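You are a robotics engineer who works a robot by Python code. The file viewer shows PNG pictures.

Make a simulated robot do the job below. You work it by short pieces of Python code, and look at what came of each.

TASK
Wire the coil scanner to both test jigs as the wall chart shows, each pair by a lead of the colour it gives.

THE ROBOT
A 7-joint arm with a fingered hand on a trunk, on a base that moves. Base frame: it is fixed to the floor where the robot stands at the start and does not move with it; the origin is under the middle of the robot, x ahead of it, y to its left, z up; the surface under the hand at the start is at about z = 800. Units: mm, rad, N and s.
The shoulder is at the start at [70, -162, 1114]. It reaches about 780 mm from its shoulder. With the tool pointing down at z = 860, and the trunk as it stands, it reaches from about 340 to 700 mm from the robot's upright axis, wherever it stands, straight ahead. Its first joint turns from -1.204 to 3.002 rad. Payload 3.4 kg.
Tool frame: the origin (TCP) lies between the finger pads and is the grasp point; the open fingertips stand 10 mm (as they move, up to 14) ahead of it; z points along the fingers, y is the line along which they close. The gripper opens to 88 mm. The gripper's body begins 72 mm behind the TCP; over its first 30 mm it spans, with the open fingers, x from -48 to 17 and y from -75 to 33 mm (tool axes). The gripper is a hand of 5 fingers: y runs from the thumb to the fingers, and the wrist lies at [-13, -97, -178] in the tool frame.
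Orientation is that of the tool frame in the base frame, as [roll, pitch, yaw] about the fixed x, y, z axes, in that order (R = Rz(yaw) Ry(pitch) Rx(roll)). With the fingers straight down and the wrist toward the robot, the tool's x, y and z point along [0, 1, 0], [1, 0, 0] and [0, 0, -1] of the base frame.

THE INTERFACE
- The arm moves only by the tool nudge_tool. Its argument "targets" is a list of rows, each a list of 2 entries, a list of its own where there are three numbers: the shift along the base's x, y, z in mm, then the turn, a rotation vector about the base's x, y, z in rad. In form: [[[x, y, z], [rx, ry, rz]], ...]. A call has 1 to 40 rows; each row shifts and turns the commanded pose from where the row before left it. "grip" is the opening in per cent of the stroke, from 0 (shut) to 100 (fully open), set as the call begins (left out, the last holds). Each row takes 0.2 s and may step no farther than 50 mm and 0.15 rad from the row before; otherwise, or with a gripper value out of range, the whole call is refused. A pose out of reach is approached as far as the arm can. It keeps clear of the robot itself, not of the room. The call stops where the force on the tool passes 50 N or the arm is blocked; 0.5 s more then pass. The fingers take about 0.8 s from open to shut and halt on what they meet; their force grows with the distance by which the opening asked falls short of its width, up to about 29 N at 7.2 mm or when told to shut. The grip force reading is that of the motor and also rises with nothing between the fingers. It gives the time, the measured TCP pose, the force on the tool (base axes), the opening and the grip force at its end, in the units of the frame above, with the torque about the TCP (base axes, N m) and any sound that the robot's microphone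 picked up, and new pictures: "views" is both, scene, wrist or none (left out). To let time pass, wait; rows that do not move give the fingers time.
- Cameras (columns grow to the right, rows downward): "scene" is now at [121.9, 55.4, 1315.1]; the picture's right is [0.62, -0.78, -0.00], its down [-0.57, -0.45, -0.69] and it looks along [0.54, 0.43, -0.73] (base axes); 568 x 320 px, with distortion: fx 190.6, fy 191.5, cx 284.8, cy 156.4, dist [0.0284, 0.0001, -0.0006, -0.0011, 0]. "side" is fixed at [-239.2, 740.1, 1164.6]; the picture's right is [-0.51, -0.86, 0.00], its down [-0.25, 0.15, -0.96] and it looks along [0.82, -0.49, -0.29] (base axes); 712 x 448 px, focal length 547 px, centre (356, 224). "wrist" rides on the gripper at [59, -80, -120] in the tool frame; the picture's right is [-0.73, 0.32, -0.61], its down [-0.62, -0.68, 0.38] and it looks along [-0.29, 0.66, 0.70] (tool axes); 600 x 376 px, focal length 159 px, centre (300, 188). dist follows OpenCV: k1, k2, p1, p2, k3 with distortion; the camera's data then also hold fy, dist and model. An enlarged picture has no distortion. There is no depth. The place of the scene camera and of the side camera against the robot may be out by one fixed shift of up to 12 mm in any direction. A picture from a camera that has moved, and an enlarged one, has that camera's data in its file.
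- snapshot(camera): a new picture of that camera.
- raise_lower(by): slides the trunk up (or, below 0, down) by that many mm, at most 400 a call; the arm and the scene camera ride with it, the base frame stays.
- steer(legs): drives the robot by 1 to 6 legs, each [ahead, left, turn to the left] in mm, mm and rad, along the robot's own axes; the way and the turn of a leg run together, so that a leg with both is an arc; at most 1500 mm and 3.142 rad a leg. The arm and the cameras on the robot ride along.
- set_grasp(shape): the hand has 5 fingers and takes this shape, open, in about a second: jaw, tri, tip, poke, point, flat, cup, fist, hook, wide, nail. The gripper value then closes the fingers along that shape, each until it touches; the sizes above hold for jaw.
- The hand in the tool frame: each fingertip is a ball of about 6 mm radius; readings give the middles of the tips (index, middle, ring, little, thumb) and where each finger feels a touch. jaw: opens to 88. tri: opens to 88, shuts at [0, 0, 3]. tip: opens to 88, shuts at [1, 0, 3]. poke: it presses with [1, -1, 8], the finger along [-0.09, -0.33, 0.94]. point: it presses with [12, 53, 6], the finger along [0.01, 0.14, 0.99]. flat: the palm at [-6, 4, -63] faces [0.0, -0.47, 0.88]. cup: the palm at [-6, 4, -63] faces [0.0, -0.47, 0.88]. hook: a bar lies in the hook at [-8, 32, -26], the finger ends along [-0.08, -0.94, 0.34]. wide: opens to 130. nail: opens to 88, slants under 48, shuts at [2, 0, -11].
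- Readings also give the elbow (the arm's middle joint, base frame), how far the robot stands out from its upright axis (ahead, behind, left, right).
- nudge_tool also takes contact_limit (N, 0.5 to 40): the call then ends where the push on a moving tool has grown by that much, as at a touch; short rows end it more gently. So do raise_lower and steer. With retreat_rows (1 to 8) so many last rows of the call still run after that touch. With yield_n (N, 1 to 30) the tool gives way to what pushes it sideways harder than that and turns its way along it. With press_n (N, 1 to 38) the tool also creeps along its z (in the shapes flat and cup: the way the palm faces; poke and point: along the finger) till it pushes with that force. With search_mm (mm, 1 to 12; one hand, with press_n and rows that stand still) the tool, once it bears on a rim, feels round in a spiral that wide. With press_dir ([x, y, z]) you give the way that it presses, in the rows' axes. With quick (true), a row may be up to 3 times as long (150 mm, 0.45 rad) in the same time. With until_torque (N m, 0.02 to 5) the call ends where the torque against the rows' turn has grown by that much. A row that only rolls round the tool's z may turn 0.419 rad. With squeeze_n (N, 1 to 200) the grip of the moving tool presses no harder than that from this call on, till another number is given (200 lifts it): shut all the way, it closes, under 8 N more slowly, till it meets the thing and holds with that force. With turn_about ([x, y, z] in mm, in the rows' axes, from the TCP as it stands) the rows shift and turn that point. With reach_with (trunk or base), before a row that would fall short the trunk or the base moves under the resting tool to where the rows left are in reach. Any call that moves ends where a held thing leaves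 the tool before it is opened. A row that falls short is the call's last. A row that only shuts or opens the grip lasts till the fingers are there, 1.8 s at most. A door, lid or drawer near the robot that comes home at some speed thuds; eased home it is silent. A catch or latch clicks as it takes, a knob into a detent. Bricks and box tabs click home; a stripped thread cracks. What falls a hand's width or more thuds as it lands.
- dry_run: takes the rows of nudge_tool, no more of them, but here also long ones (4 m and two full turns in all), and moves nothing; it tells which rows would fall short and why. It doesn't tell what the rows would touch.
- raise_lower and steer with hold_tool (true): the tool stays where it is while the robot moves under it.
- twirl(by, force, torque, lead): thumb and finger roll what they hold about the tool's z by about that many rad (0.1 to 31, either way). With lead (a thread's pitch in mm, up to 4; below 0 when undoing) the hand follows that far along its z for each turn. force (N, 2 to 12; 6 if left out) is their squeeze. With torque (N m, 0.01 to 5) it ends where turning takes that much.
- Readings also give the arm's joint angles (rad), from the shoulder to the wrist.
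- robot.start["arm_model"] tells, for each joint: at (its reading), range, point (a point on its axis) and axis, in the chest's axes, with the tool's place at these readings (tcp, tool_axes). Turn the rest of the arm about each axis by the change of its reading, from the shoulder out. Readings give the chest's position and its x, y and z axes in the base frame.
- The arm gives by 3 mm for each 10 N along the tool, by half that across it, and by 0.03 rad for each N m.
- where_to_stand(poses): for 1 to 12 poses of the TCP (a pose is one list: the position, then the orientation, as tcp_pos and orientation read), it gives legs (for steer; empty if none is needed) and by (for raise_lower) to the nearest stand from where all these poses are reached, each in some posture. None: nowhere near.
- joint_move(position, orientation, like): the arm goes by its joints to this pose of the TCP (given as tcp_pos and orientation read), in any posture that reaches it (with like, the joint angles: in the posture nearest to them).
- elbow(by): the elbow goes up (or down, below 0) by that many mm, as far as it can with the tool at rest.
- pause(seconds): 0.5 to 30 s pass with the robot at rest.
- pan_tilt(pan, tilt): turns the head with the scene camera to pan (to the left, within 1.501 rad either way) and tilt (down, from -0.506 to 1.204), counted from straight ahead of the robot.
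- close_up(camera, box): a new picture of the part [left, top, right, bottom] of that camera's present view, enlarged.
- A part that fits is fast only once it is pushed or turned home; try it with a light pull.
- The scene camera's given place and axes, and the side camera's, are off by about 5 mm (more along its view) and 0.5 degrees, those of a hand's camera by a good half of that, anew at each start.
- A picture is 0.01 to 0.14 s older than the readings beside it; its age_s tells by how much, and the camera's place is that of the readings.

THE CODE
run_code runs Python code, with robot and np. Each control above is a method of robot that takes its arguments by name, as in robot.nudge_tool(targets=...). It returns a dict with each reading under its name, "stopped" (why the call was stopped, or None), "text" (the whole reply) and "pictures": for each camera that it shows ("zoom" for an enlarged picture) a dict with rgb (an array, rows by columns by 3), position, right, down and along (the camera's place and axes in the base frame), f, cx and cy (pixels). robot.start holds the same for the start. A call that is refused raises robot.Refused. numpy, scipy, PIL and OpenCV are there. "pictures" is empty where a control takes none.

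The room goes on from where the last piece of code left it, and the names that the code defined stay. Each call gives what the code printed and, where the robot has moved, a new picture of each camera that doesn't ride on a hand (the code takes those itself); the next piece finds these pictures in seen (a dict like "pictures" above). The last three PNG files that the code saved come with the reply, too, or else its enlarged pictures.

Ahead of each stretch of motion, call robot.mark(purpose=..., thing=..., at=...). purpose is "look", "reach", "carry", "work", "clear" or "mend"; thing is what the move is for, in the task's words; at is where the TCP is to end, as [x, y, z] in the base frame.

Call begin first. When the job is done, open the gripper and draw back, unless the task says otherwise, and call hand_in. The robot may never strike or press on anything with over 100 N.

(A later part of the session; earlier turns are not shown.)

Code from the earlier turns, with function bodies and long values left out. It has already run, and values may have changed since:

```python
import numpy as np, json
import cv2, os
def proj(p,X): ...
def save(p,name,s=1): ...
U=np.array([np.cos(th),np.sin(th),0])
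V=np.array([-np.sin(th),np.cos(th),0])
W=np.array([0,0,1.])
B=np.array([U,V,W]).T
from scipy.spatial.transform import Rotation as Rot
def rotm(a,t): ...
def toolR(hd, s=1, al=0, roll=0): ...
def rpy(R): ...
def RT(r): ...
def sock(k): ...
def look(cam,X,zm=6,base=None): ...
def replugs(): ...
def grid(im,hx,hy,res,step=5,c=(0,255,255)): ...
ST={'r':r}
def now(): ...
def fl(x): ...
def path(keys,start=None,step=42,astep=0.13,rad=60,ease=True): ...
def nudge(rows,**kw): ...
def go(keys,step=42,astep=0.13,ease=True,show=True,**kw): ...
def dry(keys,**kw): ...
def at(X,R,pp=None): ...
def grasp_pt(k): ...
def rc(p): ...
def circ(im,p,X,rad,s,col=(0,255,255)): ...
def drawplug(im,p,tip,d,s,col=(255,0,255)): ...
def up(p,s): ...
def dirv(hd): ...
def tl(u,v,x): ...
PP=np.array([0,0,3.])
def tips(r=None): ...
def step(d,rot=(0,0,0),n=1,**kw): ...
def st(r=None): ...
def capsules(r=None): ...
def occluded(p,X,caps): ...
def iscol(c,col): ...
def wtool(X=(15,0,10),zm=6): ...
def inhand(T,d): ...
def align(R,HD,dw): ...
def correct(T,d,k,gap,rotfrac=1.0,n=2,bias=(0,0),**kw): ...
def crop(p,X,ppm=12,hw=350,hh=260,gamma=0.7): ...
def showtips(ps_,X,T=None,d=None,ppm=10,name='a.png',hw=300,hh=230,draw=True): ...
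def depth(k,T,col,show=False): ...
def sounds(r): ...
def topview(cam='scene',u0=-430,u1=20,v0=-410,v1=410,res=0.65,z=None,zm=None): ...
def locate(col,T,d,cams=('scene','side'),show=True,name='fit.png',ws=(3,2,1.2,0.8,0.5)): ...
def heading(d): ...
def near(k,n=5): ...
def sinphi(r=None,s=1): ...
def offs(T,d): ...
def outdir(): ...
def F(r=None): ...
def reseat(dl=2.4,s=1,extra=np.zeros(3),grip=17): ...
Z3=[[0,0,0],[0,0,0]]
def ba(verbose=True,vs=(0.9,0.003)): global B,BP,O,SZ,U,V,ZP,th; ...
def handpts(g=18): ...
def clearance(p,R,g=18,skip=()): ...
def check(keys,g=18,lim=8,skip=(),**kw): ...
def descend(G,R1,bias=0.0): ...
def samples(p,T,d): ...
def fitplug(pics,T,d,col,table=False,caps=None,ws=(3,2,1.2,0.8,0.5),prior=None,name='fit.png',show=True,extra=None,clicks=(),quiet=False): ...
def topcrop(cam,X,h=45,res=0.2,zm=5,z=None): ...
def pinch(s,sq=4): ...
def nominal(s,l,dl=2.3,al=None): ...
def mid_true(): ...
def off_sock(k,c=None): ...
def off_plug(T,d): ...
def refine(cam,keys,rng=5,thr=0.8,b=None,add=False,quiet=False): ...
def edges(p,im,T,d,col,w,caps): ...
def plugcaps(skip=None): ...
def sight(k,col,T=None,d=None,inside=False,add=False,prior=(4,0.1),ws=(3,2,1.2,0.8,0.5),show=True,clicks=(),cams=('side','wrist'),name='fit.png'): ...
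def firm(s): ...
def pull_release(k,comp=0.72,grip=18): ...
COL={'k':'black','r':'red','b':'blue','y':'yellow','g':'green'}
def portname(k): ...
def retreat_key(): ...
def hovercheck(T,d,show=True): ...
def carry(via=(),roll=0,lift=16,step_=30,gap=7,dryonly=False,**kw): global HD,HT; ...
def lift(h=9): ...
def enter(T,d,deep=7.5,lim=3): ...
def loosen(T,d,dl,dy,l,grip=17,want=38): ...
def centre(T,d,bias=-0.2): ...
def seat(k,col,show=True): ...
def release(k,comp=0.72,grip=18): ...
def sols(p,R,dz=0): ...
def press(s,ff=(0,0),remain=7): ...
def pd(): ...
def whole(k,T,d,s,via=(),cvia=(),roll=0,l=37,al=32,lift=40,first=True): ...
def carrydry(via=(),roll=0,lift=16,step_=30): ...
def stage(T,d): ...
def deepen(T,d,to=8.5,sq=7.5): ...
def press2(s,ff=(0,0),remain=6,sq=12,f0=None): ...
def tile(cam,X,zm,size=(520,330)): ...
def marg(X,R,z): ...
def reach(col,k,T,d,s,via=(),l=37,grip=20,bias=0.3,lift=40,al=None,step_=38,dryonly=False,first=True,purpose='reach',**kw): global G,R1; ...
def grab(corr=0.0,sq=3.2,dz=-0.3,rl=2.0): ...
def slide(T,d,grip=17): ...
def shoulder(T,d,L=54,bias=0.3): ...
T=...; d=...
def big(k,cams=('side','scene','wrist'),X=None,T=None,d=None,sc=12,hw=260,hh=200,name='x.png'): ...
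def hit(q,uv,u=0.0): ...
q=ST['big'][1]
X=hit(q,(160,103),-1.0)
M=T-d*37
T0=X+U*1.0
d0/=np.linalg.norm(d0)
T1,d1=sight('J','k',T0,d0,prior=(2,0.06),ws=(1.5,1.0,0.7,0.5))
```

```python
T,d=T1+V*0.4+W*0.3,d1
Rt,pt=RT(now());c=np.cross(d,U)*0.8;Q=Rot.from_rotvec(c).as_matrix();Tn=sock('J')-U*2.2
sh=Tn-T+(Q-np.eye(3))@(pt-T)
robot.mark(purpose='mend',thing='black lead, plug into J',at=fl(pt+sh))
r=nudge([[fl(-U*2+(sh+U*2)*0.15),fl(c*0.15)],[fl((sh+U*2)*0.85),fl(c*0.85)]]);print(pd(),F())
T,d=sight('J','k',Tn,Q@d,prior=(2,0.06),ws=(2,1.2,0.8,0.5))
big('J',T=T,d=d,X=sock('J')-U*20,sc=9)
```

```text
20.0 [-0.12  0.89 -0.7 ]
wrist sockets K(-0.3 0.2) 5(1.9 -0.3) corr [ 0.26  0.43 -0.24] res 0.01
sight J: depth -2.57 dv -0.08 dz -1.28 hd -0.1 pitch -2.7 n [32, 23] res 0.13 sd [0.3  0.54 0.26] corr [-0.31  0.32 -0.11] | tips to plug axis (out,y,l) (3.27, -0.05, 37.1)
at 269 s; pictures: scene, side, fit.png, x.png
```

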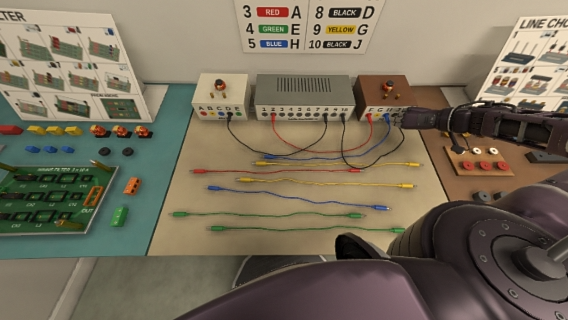

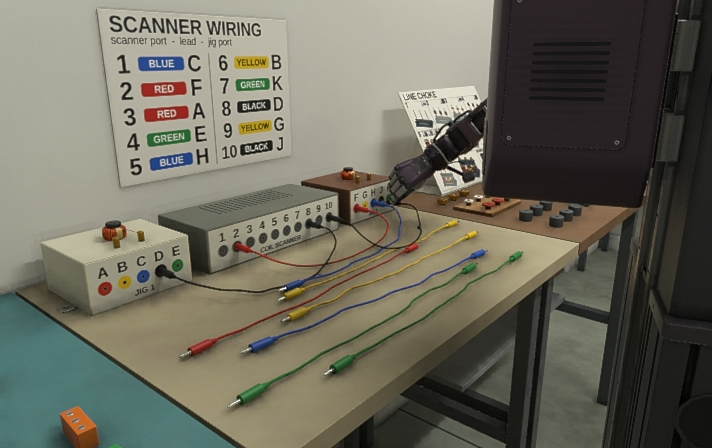

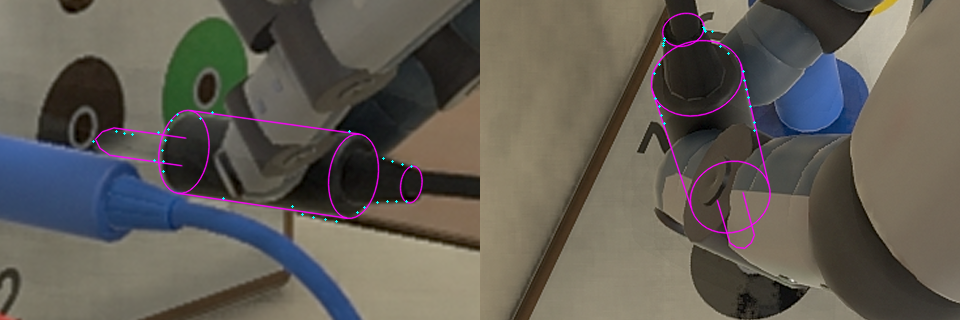

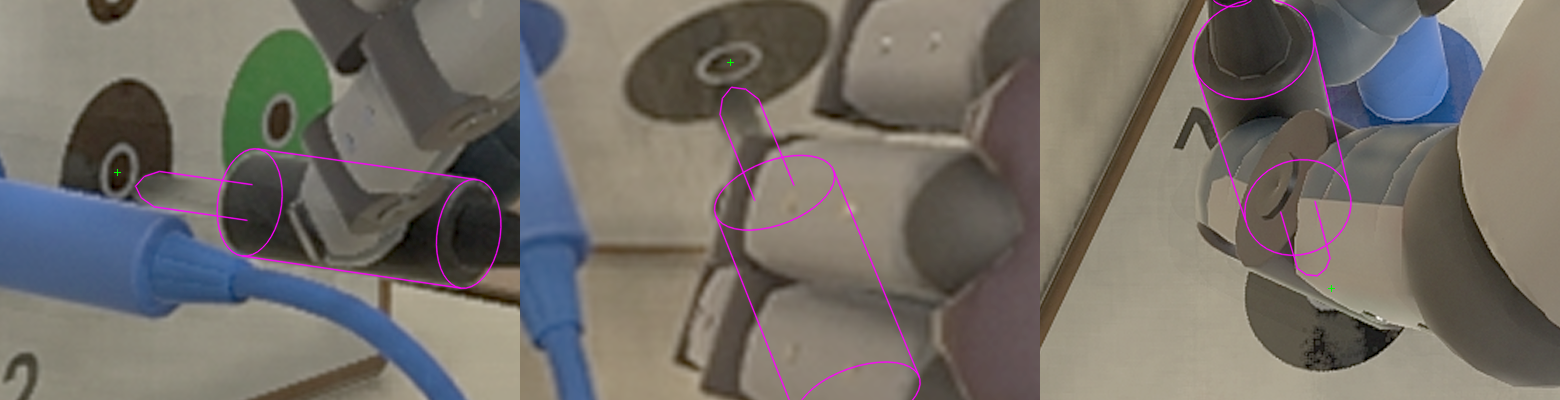

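```python
def enter(T,d,deep=7.0,lim=2.5,rot=True,ffz=0.0):
    k=ST['k'];ST['thing']='%s lead, plug into %s'%(COL[ST['col']],portname(k))
    Rt,pt=RT(now());c=np.cross(d,U)*(1.0 if rot else 0.0);Q=Rot.from_rotvec(c).as_matrix()
    gap=min(3.0,-(T-sock(k))@U-0.8);dt=sock(k)-U*gap-T+W*ffz;sh=dt+(Q-np.eye(3))@(pt-T)
    robot.mark(purpose='work',thing=ST['thing'],at=fl(pt+sh+U*(gap+16)))
    n=2 if (np.linalg.norm(sh)>4.5 or rot) else 1
    rows=[[fl(sh/n),fl(c/n)]]*n+[[fl(U*(gap+deep)/4),[0,0,0]]]*4
    r=nudge(rows,contact_limit=lim);adv=(np.array(r['tcp_pos'])-pt-sh)@U-gap
    print('enter: depth by arm %.1f'%adv,'F',F(),'gap',r['finger_gap'],r['gripper_force'],sinphi(s=ST['s']),pd(),(r['stopped'] or '')[:50])
    return sight(k,ST['col'],sock(k)+U*np.clip(adv,-1,4.7),Q@d,prior=(3,0.08),inside=adv>3.5,ws=(2,1.2,0.8,0.5))
T,d=enter(T,d,rot=False,ffz=0.8)
big('J',T=T,d=d,X=sock('J')-U*20,sc=9)
```

```text
enter: depth by arm 8.1 F [0.13 0.06 0.1 ] gap 8.0 3.3 [None, None] 10.5 
wrist sockets K(-0.1 -0.6) 5(-0.4 -0.9) corr [0.   0.1  0.63] res 0.01
sight J: depth 2.92 dv -0.22 dz 0.13 hd -1.5 pitch 3.6 n [35, 20] res 0.18 sd [0.21 0.22 0.17] corr [-0.06  0.36  1.48] | tips to plug axis (out,y,l) (10.04, -0.0, 31.0)
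at 271 s; pictures: scene, side, fit.png, x.png
```

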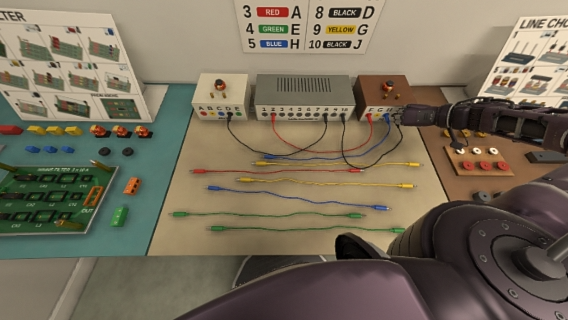

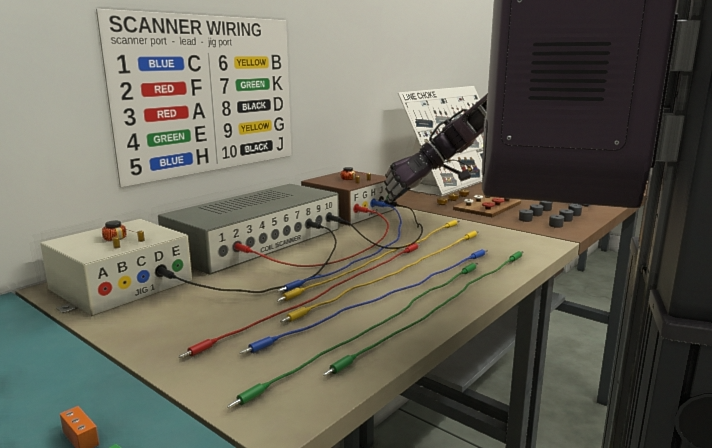

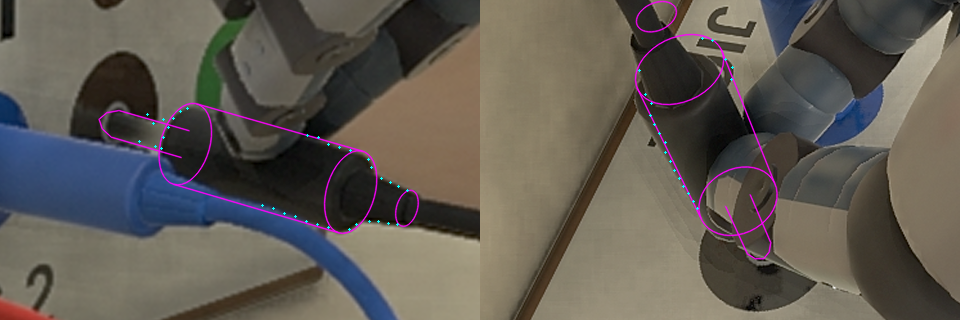

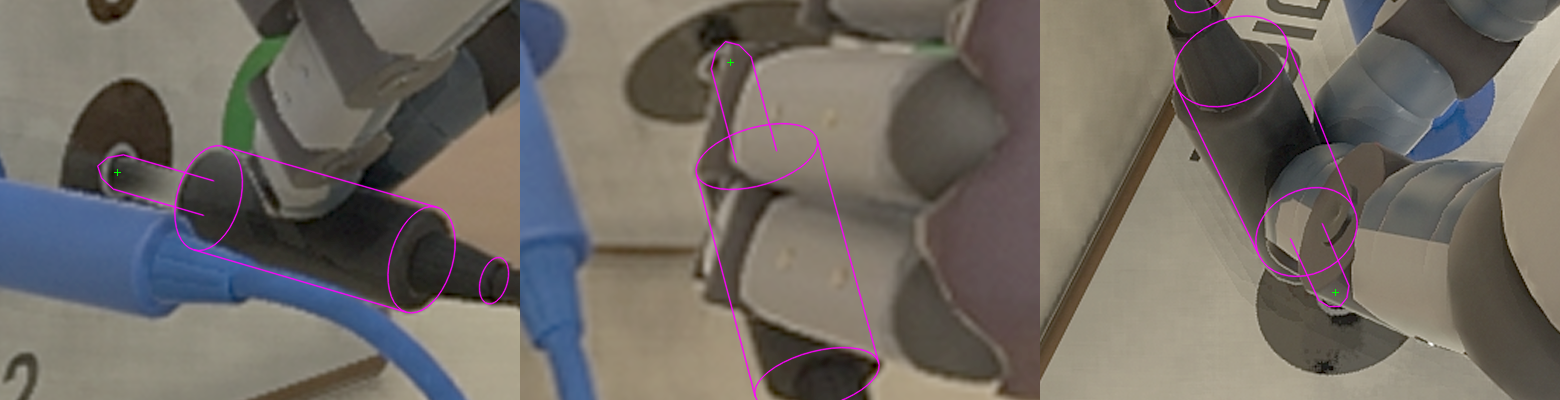

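```python
import io,contextlib
def multi(k,col,deps=(3,4.5),hds=(-4,0,4),pits=(5,),ws=(1.5,1.0,0.7,0.5),cams=('side','wrist')):
    out=[]
    for dep in deps:
        for h in hds:
            for p_ in pits:
                d0=dirv(h)*np.cos(np.radians(p_))+W*np.sin(np.radians(p_))
                with contextlib.redirect_stdout(io.StringIO()):
                    T_,d_=sight(k,col,sock(k)+d0*dep,d0,prior=(3,0.08),inside=True,ws=ws,show=False,cams=cams)
                out.append((sum(ST['n'])/(0.08+ST['res']),T_,d_));print(dep,h,p_,'->',(T_-sock(k))@B,round(heading(d_),1),round(np.degrees(np.arcsin(d_[2])),1),ST['n'],round(ST['res'],2))
    _,T_,d_=max(out,key=lambda x:x[0]);return sight(k,col,T_,d_,prior=(3,0.08),inside=True,ws=(0.8,0.5),cams=cams)
T,d=multi('J','k')
```

```text
3 -4 5 -> [3.76 0.06 0.35] 1.3 4.8 [37, 29] 0.17
3 0 5 -> [3.82 0.17 0.21] 1.6 4.7 [37, 30] 0.17
3 4 5 -> [3.81 0.15 0.23] 1.6 4.7 [40, 29] 0.2
4.5 -4 5 -> [ 3.72 -0.04  0.67] 1.3 5.2 [38, 30] 0.17
4.5 0 5 -> [3.79 0.07 0.44] 1.5 4.9 [36, 30] 0.17
4.5 4 5 -> [3.88 0.11 0.31] 1.6 4.8 [35, 29] 0.16
wrist sockets K(-0.1 -0.6) 5(-0.3 -0.9) corr [0.02 0.1  0.63] res 0.0
sight J: depth 3.78 dv 0.14 dz 0.26 hd 1.6 pitch 4.7 n [36, 30] res 0.16 sd [0.26 0.17 0.17] corr [-0.43 -0.04  0.76] | tips to plug axis (out,y,l) (9.89, -0.95, 32.1)
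at 271 s; pictures: fit.png
```

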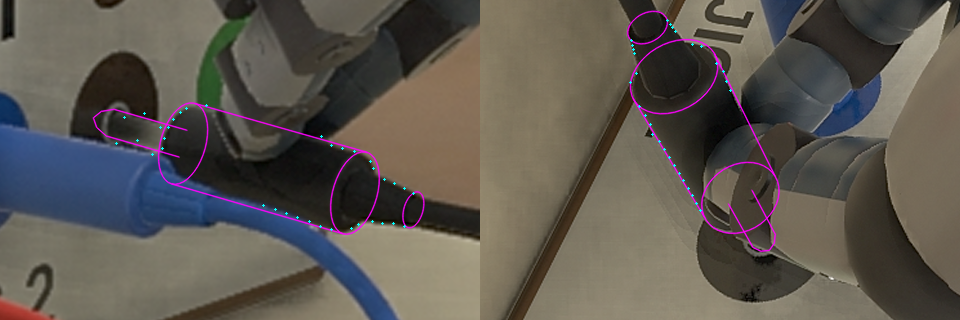

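```python
def shoulder(T,d,L=54,bias=0.3,opened=True,grip=16):
    k,s=ST['k'],ST['s'];dl,dy,l=off_plug(T,d);yv=off_sock(k)[3]
    o=outdir()*(dl+bias)+yv*dy*0.8-d*(L-l)
    robot.mark(purpose='work',thing=ST['thing'],at=fl(np.array(now()['tcp_pos'])+o+U*12+W*4))
    if opened: r=nudge([[fl(o),[0,0,0]]])
    else:
        f0=max(0,-F()[0]);b=-U*f0*0.45
        r=nudge([[fl(b),[0,0,0]],[fl(o*0.25),[0,0,0]],[fl(o*0.45),[0,0,0]],[fl(o*0.3),[0,0,0]]],grip=grip)
    print('at relief',off_plug(T,d),F())
    r=nudge([Z3],grip=0,squeeze_n=4);print('relief pinch: dist',pd(),sinphi(s=s),F(),r['gripper_force'])
    return pd()>11.5
def level(T,d,L=54):
    k,s=ST['k'],ST['s'];X=T-d*L;e=sock(k)-X;e-=U*(e@U);dep=(T-sock(k))@U;du=9.5-dep+2.0
    r=nudge([[fl(e*0.95+U*1.0),[0,0,0]],[fl(U*(du-1)/2),[0,0,0]],[fl(U*(du-1)/2),[0,0,0]]],squeeze_n=6);print('level+push',e@B,'dist',pd(),sinphi(s=s),F(),r['gripper_force'])
    return pd()>10.5 and F()[0]>-7
ok=shoulder(T,d,opened=False)
if ok: ok=level(T,d)
print(ok)
T,d=sight('J','k',sock('J')+U*9.5,U,prior=(3,0.08),inside=True,ws=(2,1.2,0.8,0.5));print(np.array(off_sock('J')[:3]))
```

```text
at relief (-2.23, 0.84, 55.2) [ 0.31 -0.63 -0.4 ]
relief pinch: dist 9.1 [None, None] [0.16 0.16 0.9 ] 4.2
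False
wrist sockets K(-0.4 0.2) corr [-0.13  0.32 -0.18] res 0.01
sight J: depth 9.04 dv -0.07 dz 0.21 hd -0.8 pitch 2.3 n [9, 0] res 0.17 sd [0.58 0.47 0.28] corr [-0.13  0.32 -0.18] | tips to plug axis (out,y,l) (-5.1, 2.38, 59.7)
[-7.29  1.66 50.45]
at 274 s; pictures: scene, side, fit.png
```

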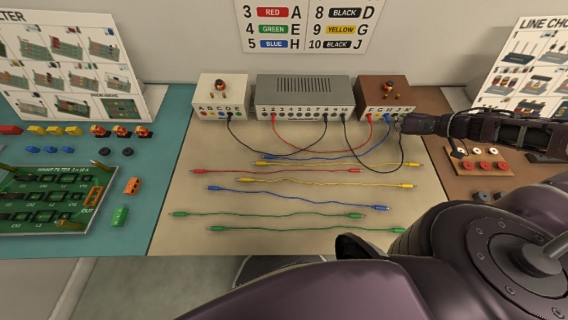

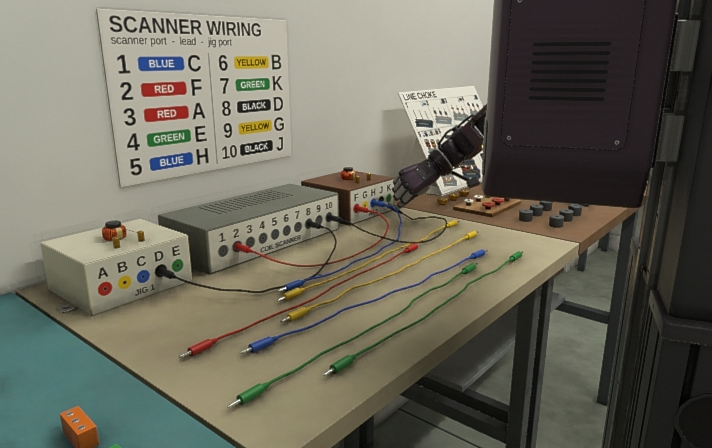

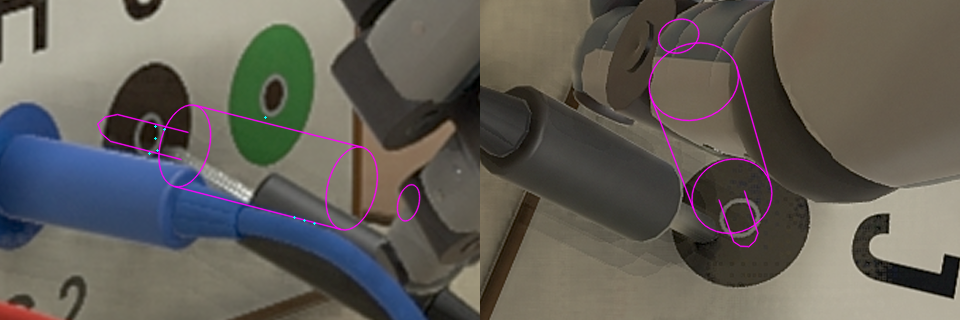

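```python
big('J',X=sock('J')-U*30-W*12,sc=5.5,hw=260,hh=220)
print(now()['text'])
```

```text
time: 273.9
tcp_pos: [747.3, 30.9, 832.0]
orientation: [3.137, 0.713, -2.848]
wrist_force: [0.1, 0.2, 0.9]
mean force: [0.01, -0.05, 0.2]
ft_torque: [-0.01, -0.01, 0.02]
finger_gap: 0.0
gripper_force: 4.2
shape: tip
fingertips: [[2.5, 4.4, 4.4], [-6.6, -2.2, -42.4], [-21.3, -6.1, -49.1], [-30.5, -6.5, -54.5], [0.1, -4.1, 2.4]]
joint angles: [1.354, 1.642, -2.14, 1.316, 0.096, 0.696, 0.169]
elbow: [476.5, -111.8, 1148.5]
joints allow a turn about the tool's z of: [2.443, -3.142]
trunk travel left (down, up): [-650.0, 290.0]
robot x, y, heading: [126.1, 211.0, 0.674]
stands out: [389.0, 261.0, 261.0, 632.0]
chest position: [128.0, 210.7, 1164.6]
chest axes: [[0.7792, 0.6268, 0.0002], [-0.6268, 0.7792, 0.0028], [0.0016, -0.0023, 1.0]]
head pan, tilt: [-0.353, 1.051]
at 274 s; pictures: x.png
```

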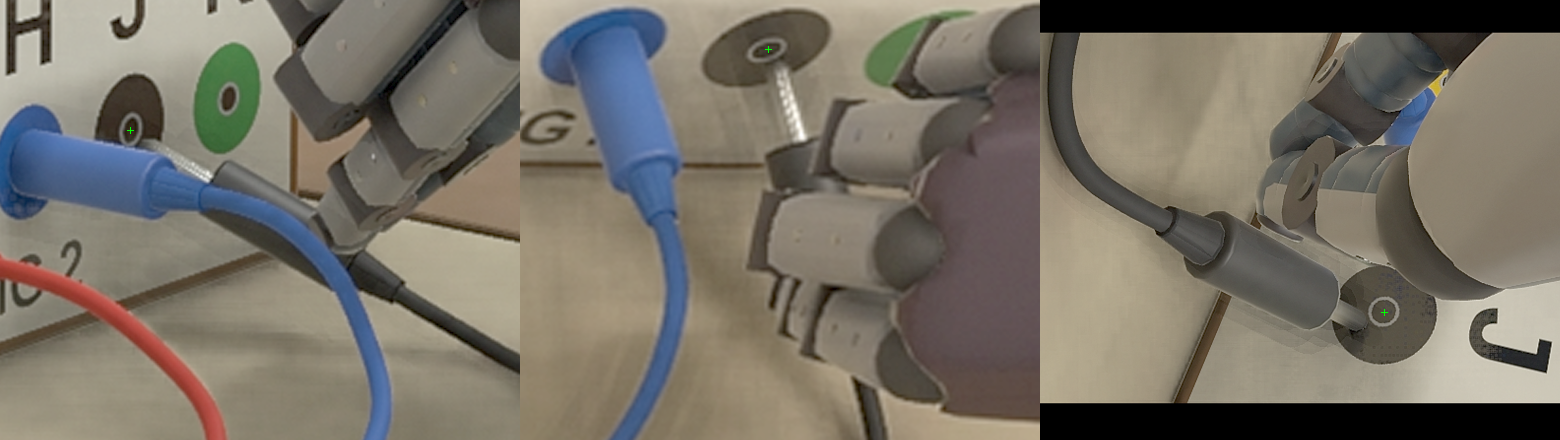

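```python
qs=ST['big']
def ray(q,uv):
    v=q['along']+q['right']*(uv[0]-q['cx'])/q['f']+q['down']*(uv[1]-q['cy'])/q['f'];return q['position'],v/np.linalg.norm(v)
def tri(obs):
    A=np.zeros((3,3));b=np.zeros(3)
    for q,uv in obs:
        o,v=ray(q,uv);M=np.eye(3)-np.outer(v,v);A+=M;b+=M@o
    return np.linalg.solve(A,b)
tip=tri([(qs[0],(141,141)),(qs[1],(255,64)),(qs[2],(328,328))]);tail=tri([(qs[0],(399,294)),(qs[2],(128,220))])
print((tip-sock('J'))@B,(tail-sock('J'))@B,np.linalg.norm(tip-tail))
d0=(tip-tail)/np.linalg.norm(tip-tail)
T,d=sight('J','k',tail+d0*56,d0,prior=(2,0.06),ws=(1.5,1.0,0.7,0.5))
big('J',T=T,d=d,X=sock('J')-U*26-W*10,sc=6.5,hw=260,hh=200)
```

```text
[-0.12 -3.41 -2.84] [-50.06 -15.53 -25.56] 56.19406812683724
wrist sockets K(-0.4 0.2) corr [-0.13  0.31 -0.18] res 0.01
sight J: depth -0.38 dv -2.74 dz -2.96 hd 14.8 pitch 23.6 n [37, 27] res 0.13 sd [0.26 0.23 0.25] corr [-0.67  0.16 -0.05] | tips to plug axis (out,y,l) (14.63, -11.84, 46.3)
at 274 s; pictures: fit.png, x.png
```

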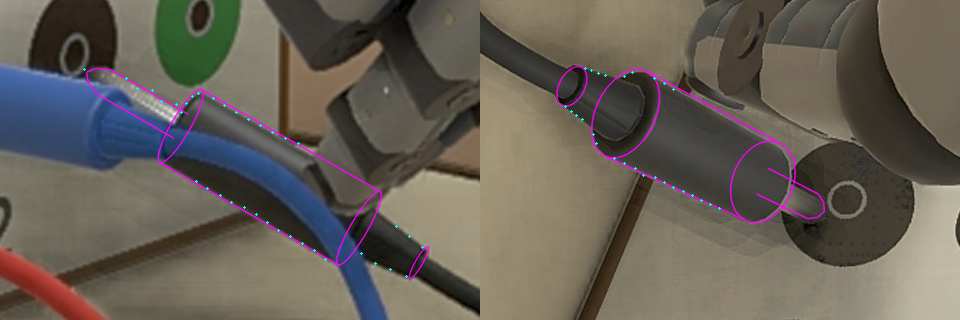

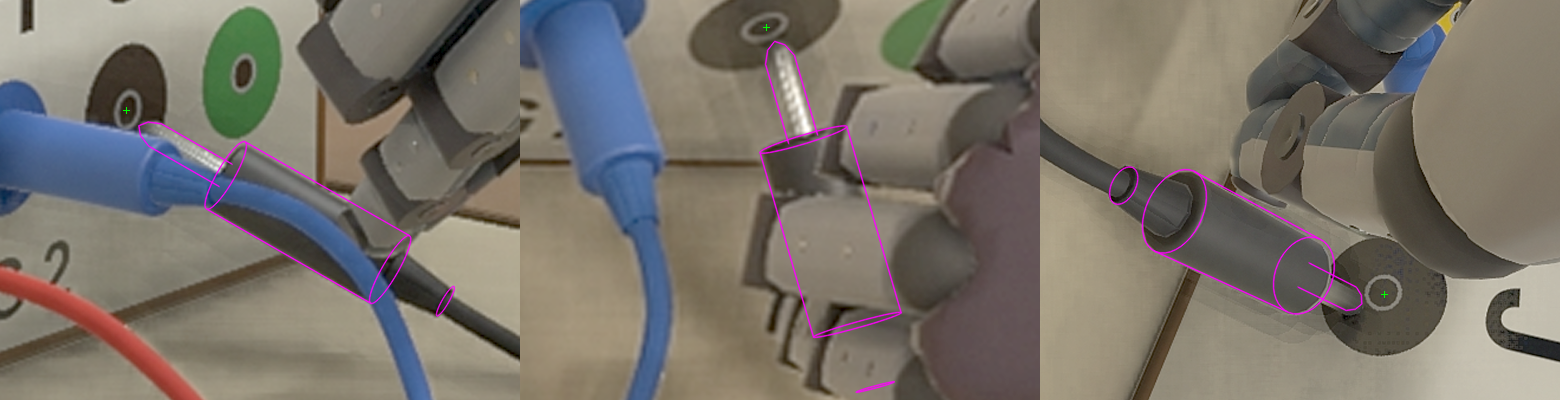

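```python
nrm=W-d*(W@d);nrm/=np.linalg.norm(nrm);Gp=T-d*34;Rg=toolR(heading(d),-1,50,0)
Rc,pc_=RT(now());off=mid_true()-(pc_+Rc@PP);print(off@B,PP)
keys=[(pc_+W*5,Rc),at(Gp+nrm*13-off,Rg)]
check(keys+[at(Gp-off,Rg)],g=15,lim=8,step=8,astep=0.1)
robot.mark(purpose='mend',thing='black lead, plug for J',at=fl(at(Gp,Rg)[0]))
r=go(keys,step=8,astep=0.1,grip=21)
T,d=sight('J','k',T,d,prior=(2,0.06),ws=(1.5,1.0,0.7,0.5))
c=mid_true();Rt,_=RT(now());print('tips rel',(c-(T-d*34))@np.c_[d,Rt[:,1],nrm])
```

```text
[-0.88  0.15 -0.11] [0. 0. 3.]
clear: {} | every row is in reach
go 5 rows; err [ 0.39 -0.43  2.27] [-0.14  0.   -0.14] F [-0.89 -0.44  0.9 ] gap 16.0 0.1 q [ 1.23  1.45 -2.22  0.92  0.35  1.16 -0.19] cz 1164.6 stop None
wrist sockets K(-1.7 0.3) corr [-0.87  1.13 -0.15] res 0.02
sight J: depth -0.08 dv -3.45 dz -3.07 hd 13.7 pitch 23.7 n [38, 37] res 0.18 sd [0.25 0.31 0.21] corr [-2.21  0.26  0.17] | tips to plug axis (out,y,l) (14.48, 1.8, 34.1)
tips rel [-0.13 -0.18 15.92]
at 275 s; pictures: scene, side, fit.png
```

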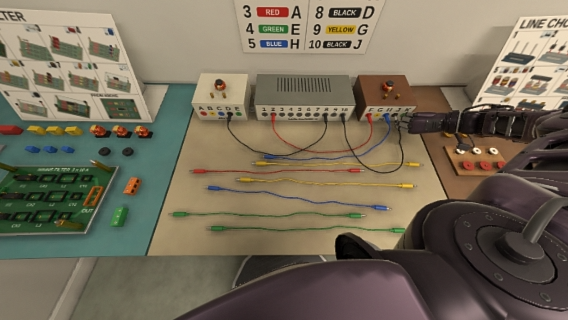

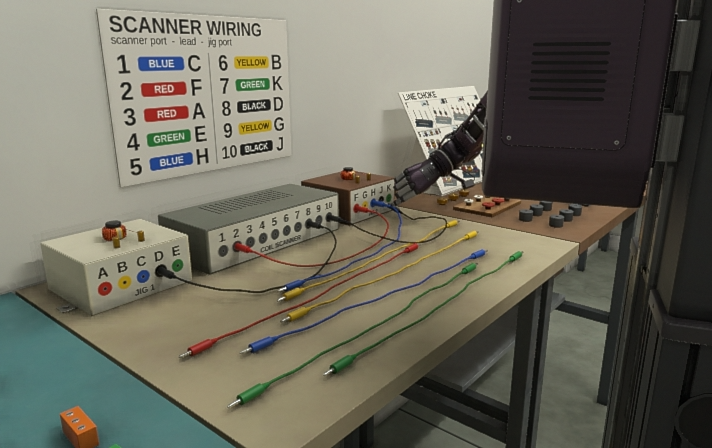

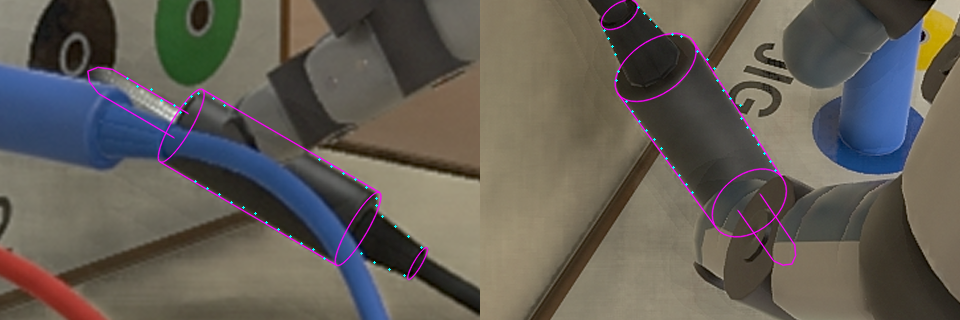

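```python
r=nudge([[fl(-nrm*16.4*w),[0,0,0]] for w in (0.4,0.4,0.2)]);print(F())
r=nudge([Z3],grip=0,squeeze_n=4.5);print(pd(),sinphi(s=-1),F(),r['gripper_force'])
T,d=sight('J','k',T,d,prior=(2,0.06),ws=(2,1.2,0.7,0.5))
c=mid_true();Rt,_=RT(now());print('tips rel',(c-(T-d*34))@np.c_[d,Rt[:,1],nrm])
```

```text
[-0.38 -0.5   0.6 ]
18.6 [-2.2, -1.3] [-0.47  0.16 -1.5 ] 4.6
wrist sockets K(0.2 -0.3) corr [ 0.11 -0.12  0.25] res 0.0
sight J: depth -0.84 dv -2.69 dz -2.11 hd 15.5 pitch 23.7 n [25, 22] res 0.12 sd [0.3  0.39 0.2 ] corr [ 0.26 -0.02  0.27] | tips to plug axis (out,y,l) (-2.75, 0.01, 32.9)
tips rel [ 1.14 -0.33 -3.14]
at 278 s; pictures: scene, side, fit.png
```

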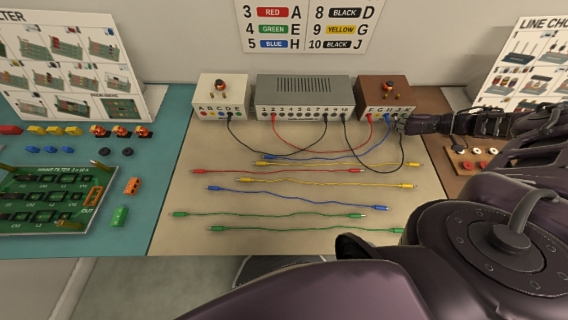

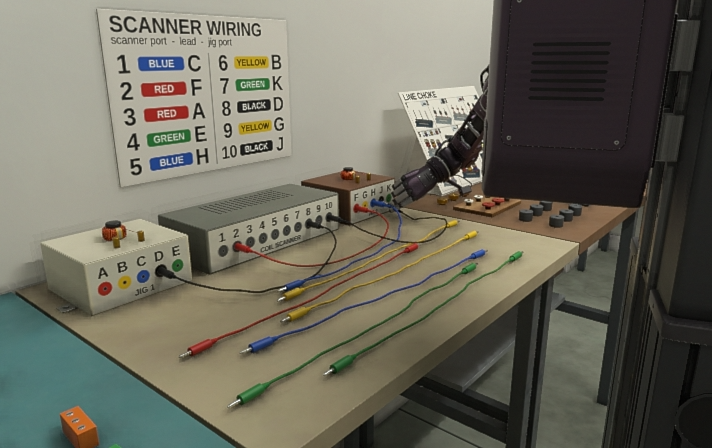

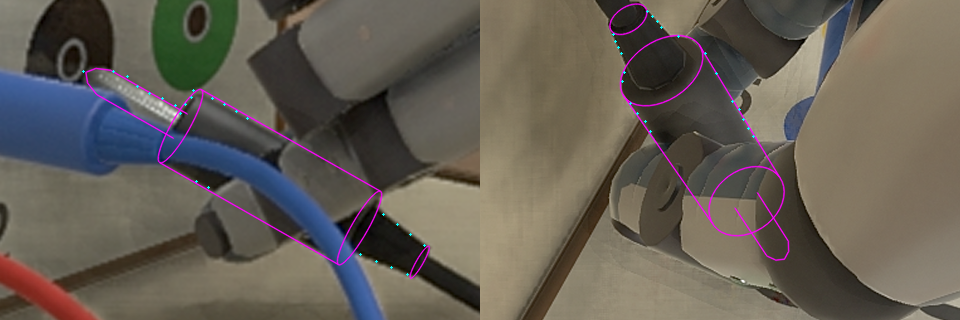

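```python
Rt,pt=RT(now());Rn=toolR(0,-1,50-23.7,0);Q=Rn@Rt.T;print(np.degrees(Rot.from_matrix(Q).as_rotvec()@B),(Q@d)@B)
c=np.cross(Q@d,U);Q=Rot.from_rotvec(c).as_matrix()@Q;Tn=sock('J')-U*3.2
Qh=Rot.from_rotvec(Rot.from_matrix(Q).as_rotvec()*0.3).as_matrix()
keys=[(T-U*2.8+(Tn-T+U*2.4)*0.3+Qh@(pt-T),Qh@Rt),(Tn+Q@(pt-T),Q@Rt)]
check(keys+[(keys[-1][0]+U*13,keys[-1][1])],g=10,lim=8,step=8,astep=0.1)
robot.mark(purpose='carry',thing='black lead, plug for J',at=fl(keys[-1][0]))
r=go(keys,step=8,astep=0.1);print(pd(),sinphi(s=-1))
T,d=sight('J','k',Tn,U,prior=(3,0.08))
big('J',T=T,d=d,X=sock('J')-U*20,sc=9)
```

```text
[ -3.01  23.53 -14.49] [1.   0.01 0.  ]
clear: {'jig2': (6.3, 'little', 1.0), 'plugH': (1.1, 'index', 1.0)} | every row is in reach
go 6 rows; err [ 1.54  0.1  -0.35] [ 0.08  0.   -0.25] F [-0.31  0.63  0.3 ] gap 0.3 4.6 q [ 1.52  1.52 -2.21  1.12 -0.25  0.89  0.65] cz 1164.6 stop None
19.0 [-2.0, -0.7]
wrist sockets K(-0.5 -0.6) 5(-3.7 -1.1) corr [-0.55  0.25  0.96] res 0.01
sight J: depth -3.73 dv -1.00 dz 1.21 hd -2.1 pitch 2.7 n [36, 26] res 0.11 sd [0.28 0.44 0.23] corr [-1.59 -0.04  1.5 ] | tips to plug axis (out,y,l) (-1.83, 0.58, 32.8)
at 280 s; pictures: scene, side, fit.png, x.png
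```

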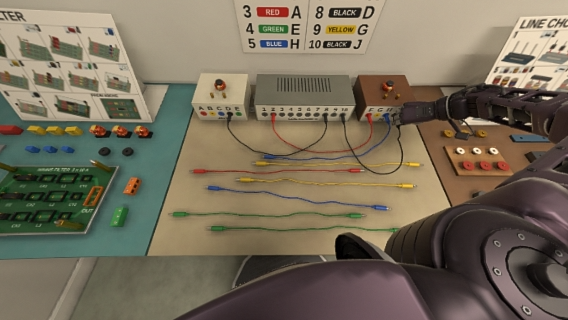

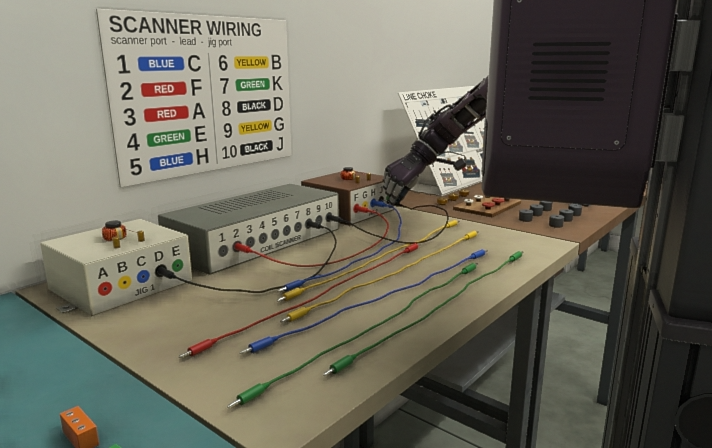

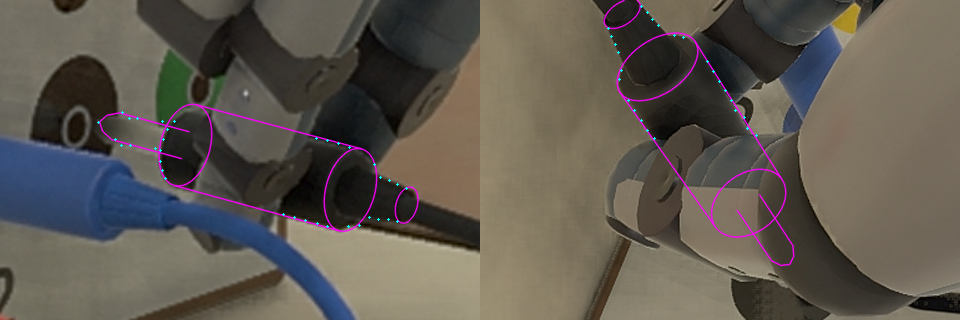

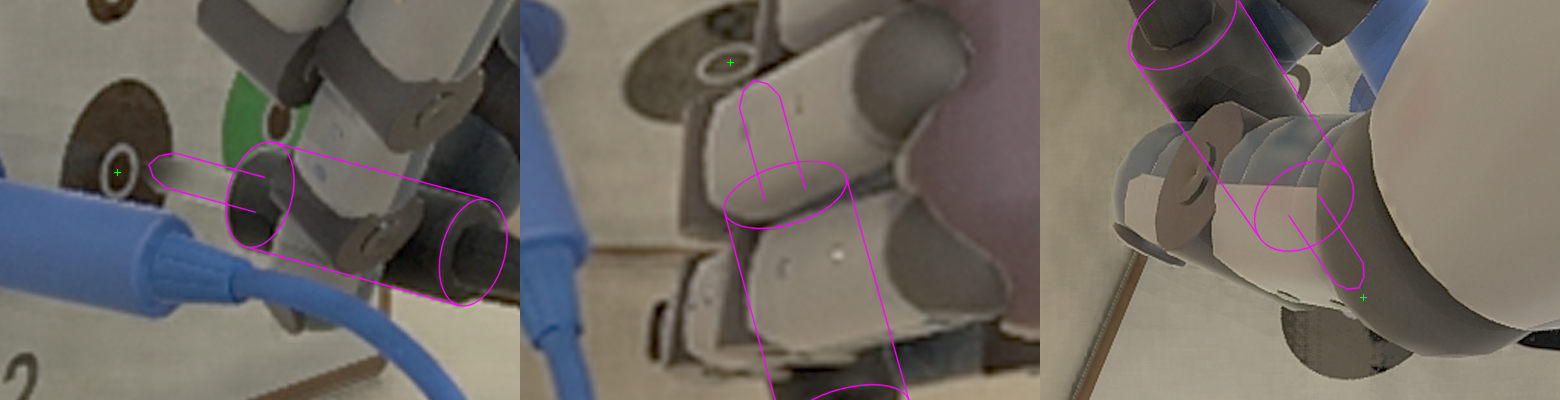

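```python
T,d=enter(T,d,deep=6.5,lim=3)
big('J',T=T,d=d,X=sock('J')-U*20,sc=9)
```

```text
enter: depth by arm 6.3 F [-3.26  0.37 -0.3 ] gap 0.9 5.0 [-0.9, -1.6] 18.5 
wrist sockets K(-0.4 -0.2) 5(-3.3 -0.9) corr [-0.5   0.2   0.57] res 0.01
sight J: depth 4.99 dv -0.12 dz 0.17 hd 1.0 pitch 2.8 n [33, 25] res 0.16 sd [0.28 0.21 0.16] corr [-1.62 -0.21  1.33] | tips to plug axis (out,y,l) (-0.41, -0.08, 31.7)
at 281 s; pictures: scene, side, fit.png, x.png
```

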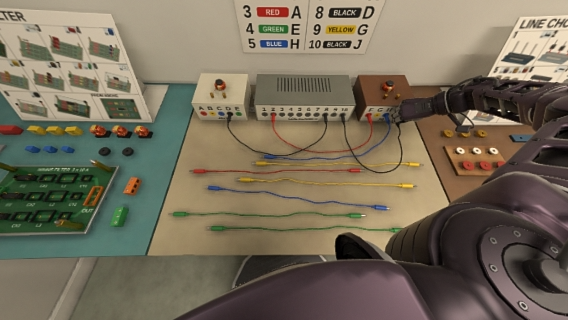

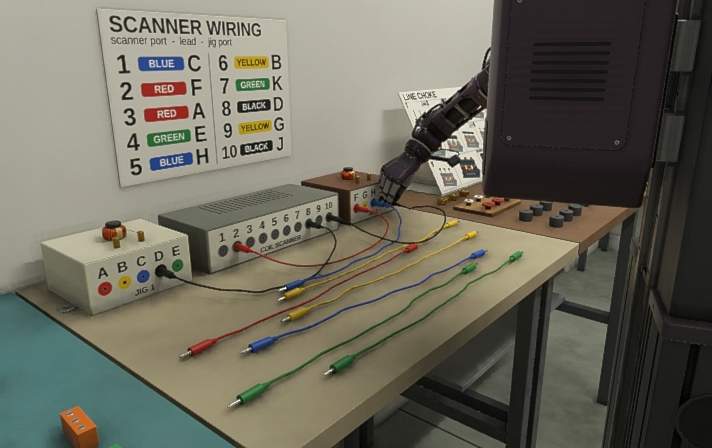

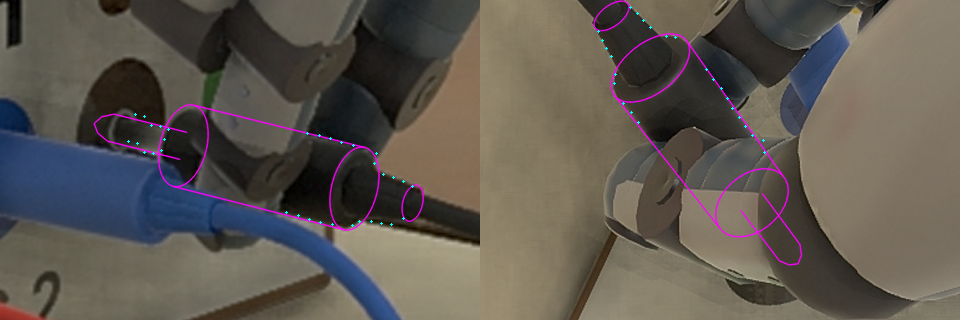

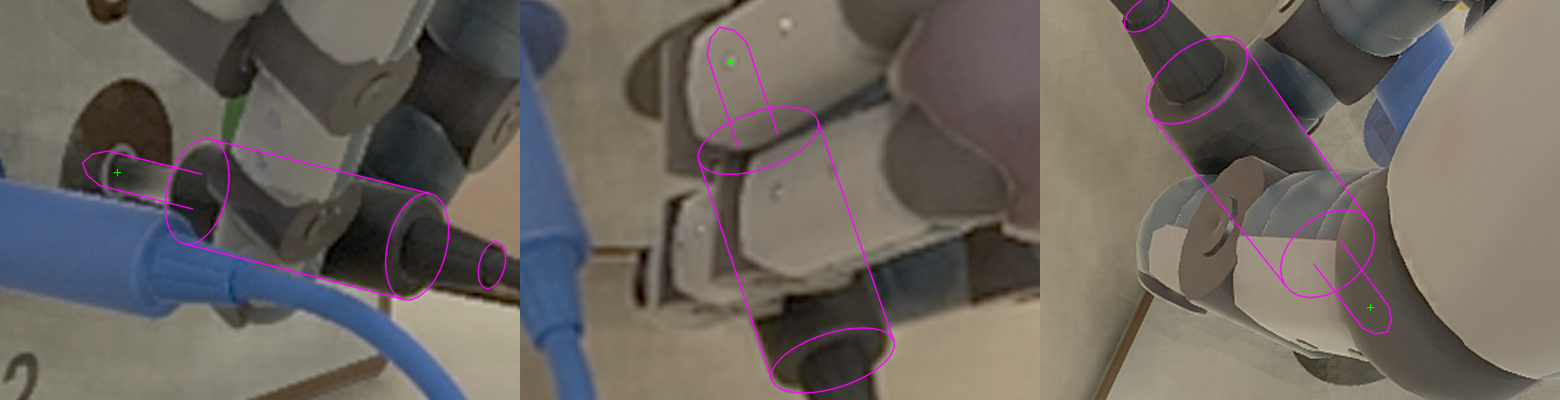

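```python
Rc,pc_=RT(now());print({k:v for k,v in clearance(pc_+U*5,Rc,10,()).items() if v[0]<10})
Q=rotm(V,np.radians(-3.0));print(((Q@Rc)[:,2])@B,Rc[:,2]@B)
r=nudge([[fl(U*2.8+W*0.5),fl(-V*np.radians(1.5))],[fl(U*2.8),fl(-V*np.radians(1.5))]],squeeze_n=9);print(pd(),sinphi(s=-1),F(),r['gripper_force'],r['touch'])
T,d=sight('J','k',sock('J')+U*9,U,prior=(3,0.08),inside=True,ws=(2,1.2,0.8,0.5))
```

```text
{'jig2': (2.0, 'little'), 'plugH': (1.5, 'index')}
[ 0.45  0.01 -0.9 ] [ 0.4   0.01 -0.92]
16.5 [-2.0, -0.9] [-3.7  -0.01 -1.  ] 9.1 [[0.2, 5.3, 3.0], None, None, None, [0.9, -5.3, 2.3]]
wrist sockets K(0.8 0.0) 5(5.6 0.2) corr [ 0.78 -0.43 -0.55] res 0.01
sight J: depth 9.98 dv 0.01 dz -0.03 hd 0.2 pitch -0.6 n [25, 26] res 0.09 sd [0.24 0.2  0.19] corr [ 0.47 -0.56 -0.34] | tips to plug axis (out,y,l) (-4.24, 0.67, 31.3)
at 282 s; pictures: scene, side, fit.png
```

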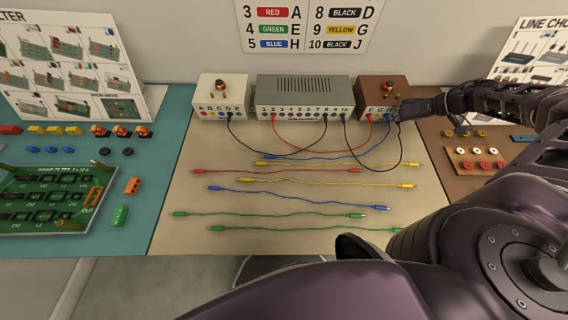

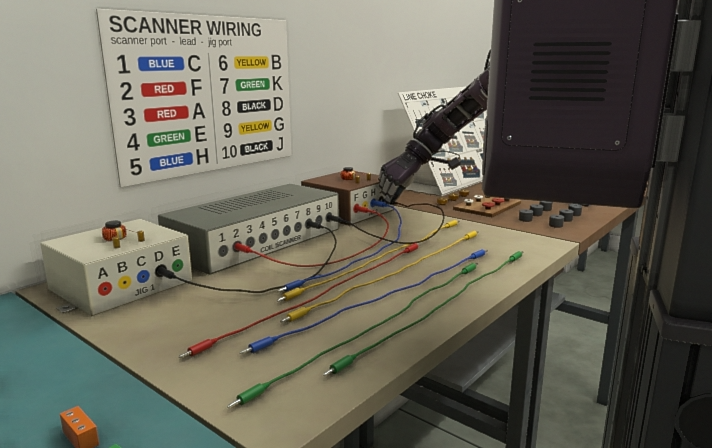

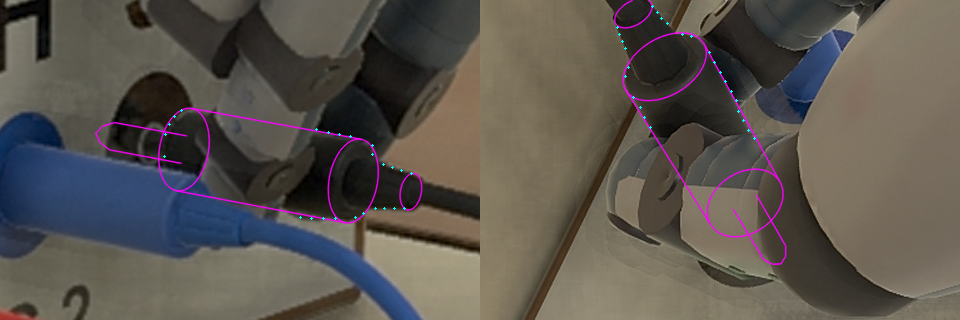

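```python
def behind(T,d,L=54,bias=0.5,grip=14,tilt=0.0):
    k,s=ST['k'],ST['s'];dl,dy,l=off_plug(T,d);a,b,_,yv=off_sock(k);f0=max(0,-F()[0])
    o=outdir()*((dl+a)/2+bias)+yv*(dy+b)/2*0.6;bk=-U*(L-l);rv=-V*np.radians(tilt)
    robot.mark(purpose='work',thing=ST['thing'],at=fl(np.array(now()['tcp_pos'])+o+bk+U*8))
    r=nudge([[fl(-U*f0*0.45+o*0.3),[0,0,0]],[fl(o*0.5+bk*0.2),fl(rv*0.2)],[fl(o*0.2+bk*0.5),fl(rv*0.5)],[fl(bk*0.3),fl(rv*0.3)]],grip=grip)
    print('at relief',off_plug(T,d),F(),pd())
    r=nudge([Z3],grip=0,squeeze_n=5);print('relief pinch: dist',pd(),sinphi(s=s),F(),r['gripper_force'])
    return pd()>11.5
ok=behind(T,d,tilt=4)
T,d=sight('J','k',T,d,prior=(3,0.08),inside=True,ws=(2,1.2,0.8,0.5));print(np.array(off_sock('J')[:3]))
```

```text
at relief (0.52, -0.22, 54.0) [0.16 0.47 0.2 ] 26.7
relief pinch: dist 13.8 [0.9, 2.7] [-1.99  0.36 -0.4 ] 4.7
wrist sockets K(0.0 -0.0) 5(-2.1 0.4) corr [-0.28 -0.15  0.12] res 0.01
sight J: depth 9.63 dv 0.08 dz -0.11 hd 0.3 pitch 0.3 n [20, 0] res 0.10 sd [0.5  0.5  0.29] corr [-0.24 -0.15  0.1 ] | tips to plug axis (out,y,l) (1.96, 0.41, 54.8)
[ 1.56  0.59 45.21]
at 285 s; pictures: scene, side, fit.png
```

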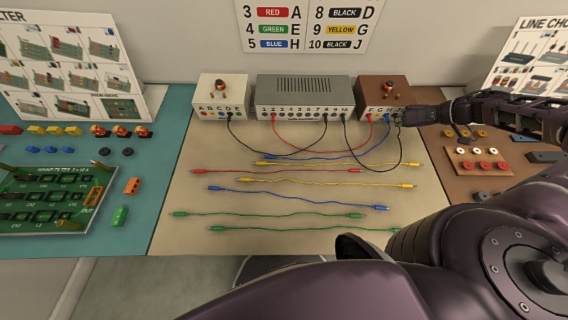

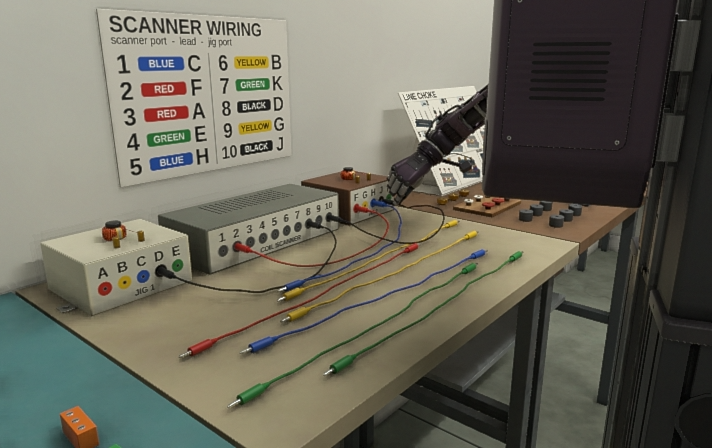

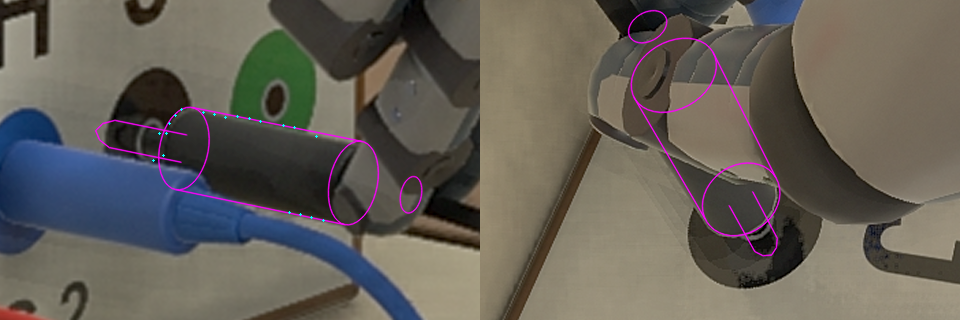

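```python
ok=press2(-1,ff=(-0.15,-0.3),remain=6.3,sq=8);print(ok)
dep,n,im=seat('J','k');print(dep,n);save(im,'s.png')
```

```text
push [-10.81   1.45   4.3 ] [] u -40.4 [2.3, 3.8] dist 12.4 4.8
 push [-14.38   2.14   3.2 ] [] u -40.3 [2.0, 2.9] dist 10.8 4.8
 push [-19.85   1.57   5.6 ] [] u -39.7 [2.0, 2.4] dist 10.5 4.8
 push [-22.57   2.28   4.7 ] [] u -38.0 [1.3, 3.9] dist 10.5 5.2
False
14.203547521279894 [18]
at 288 s; pictures: scene, side, s.png
```

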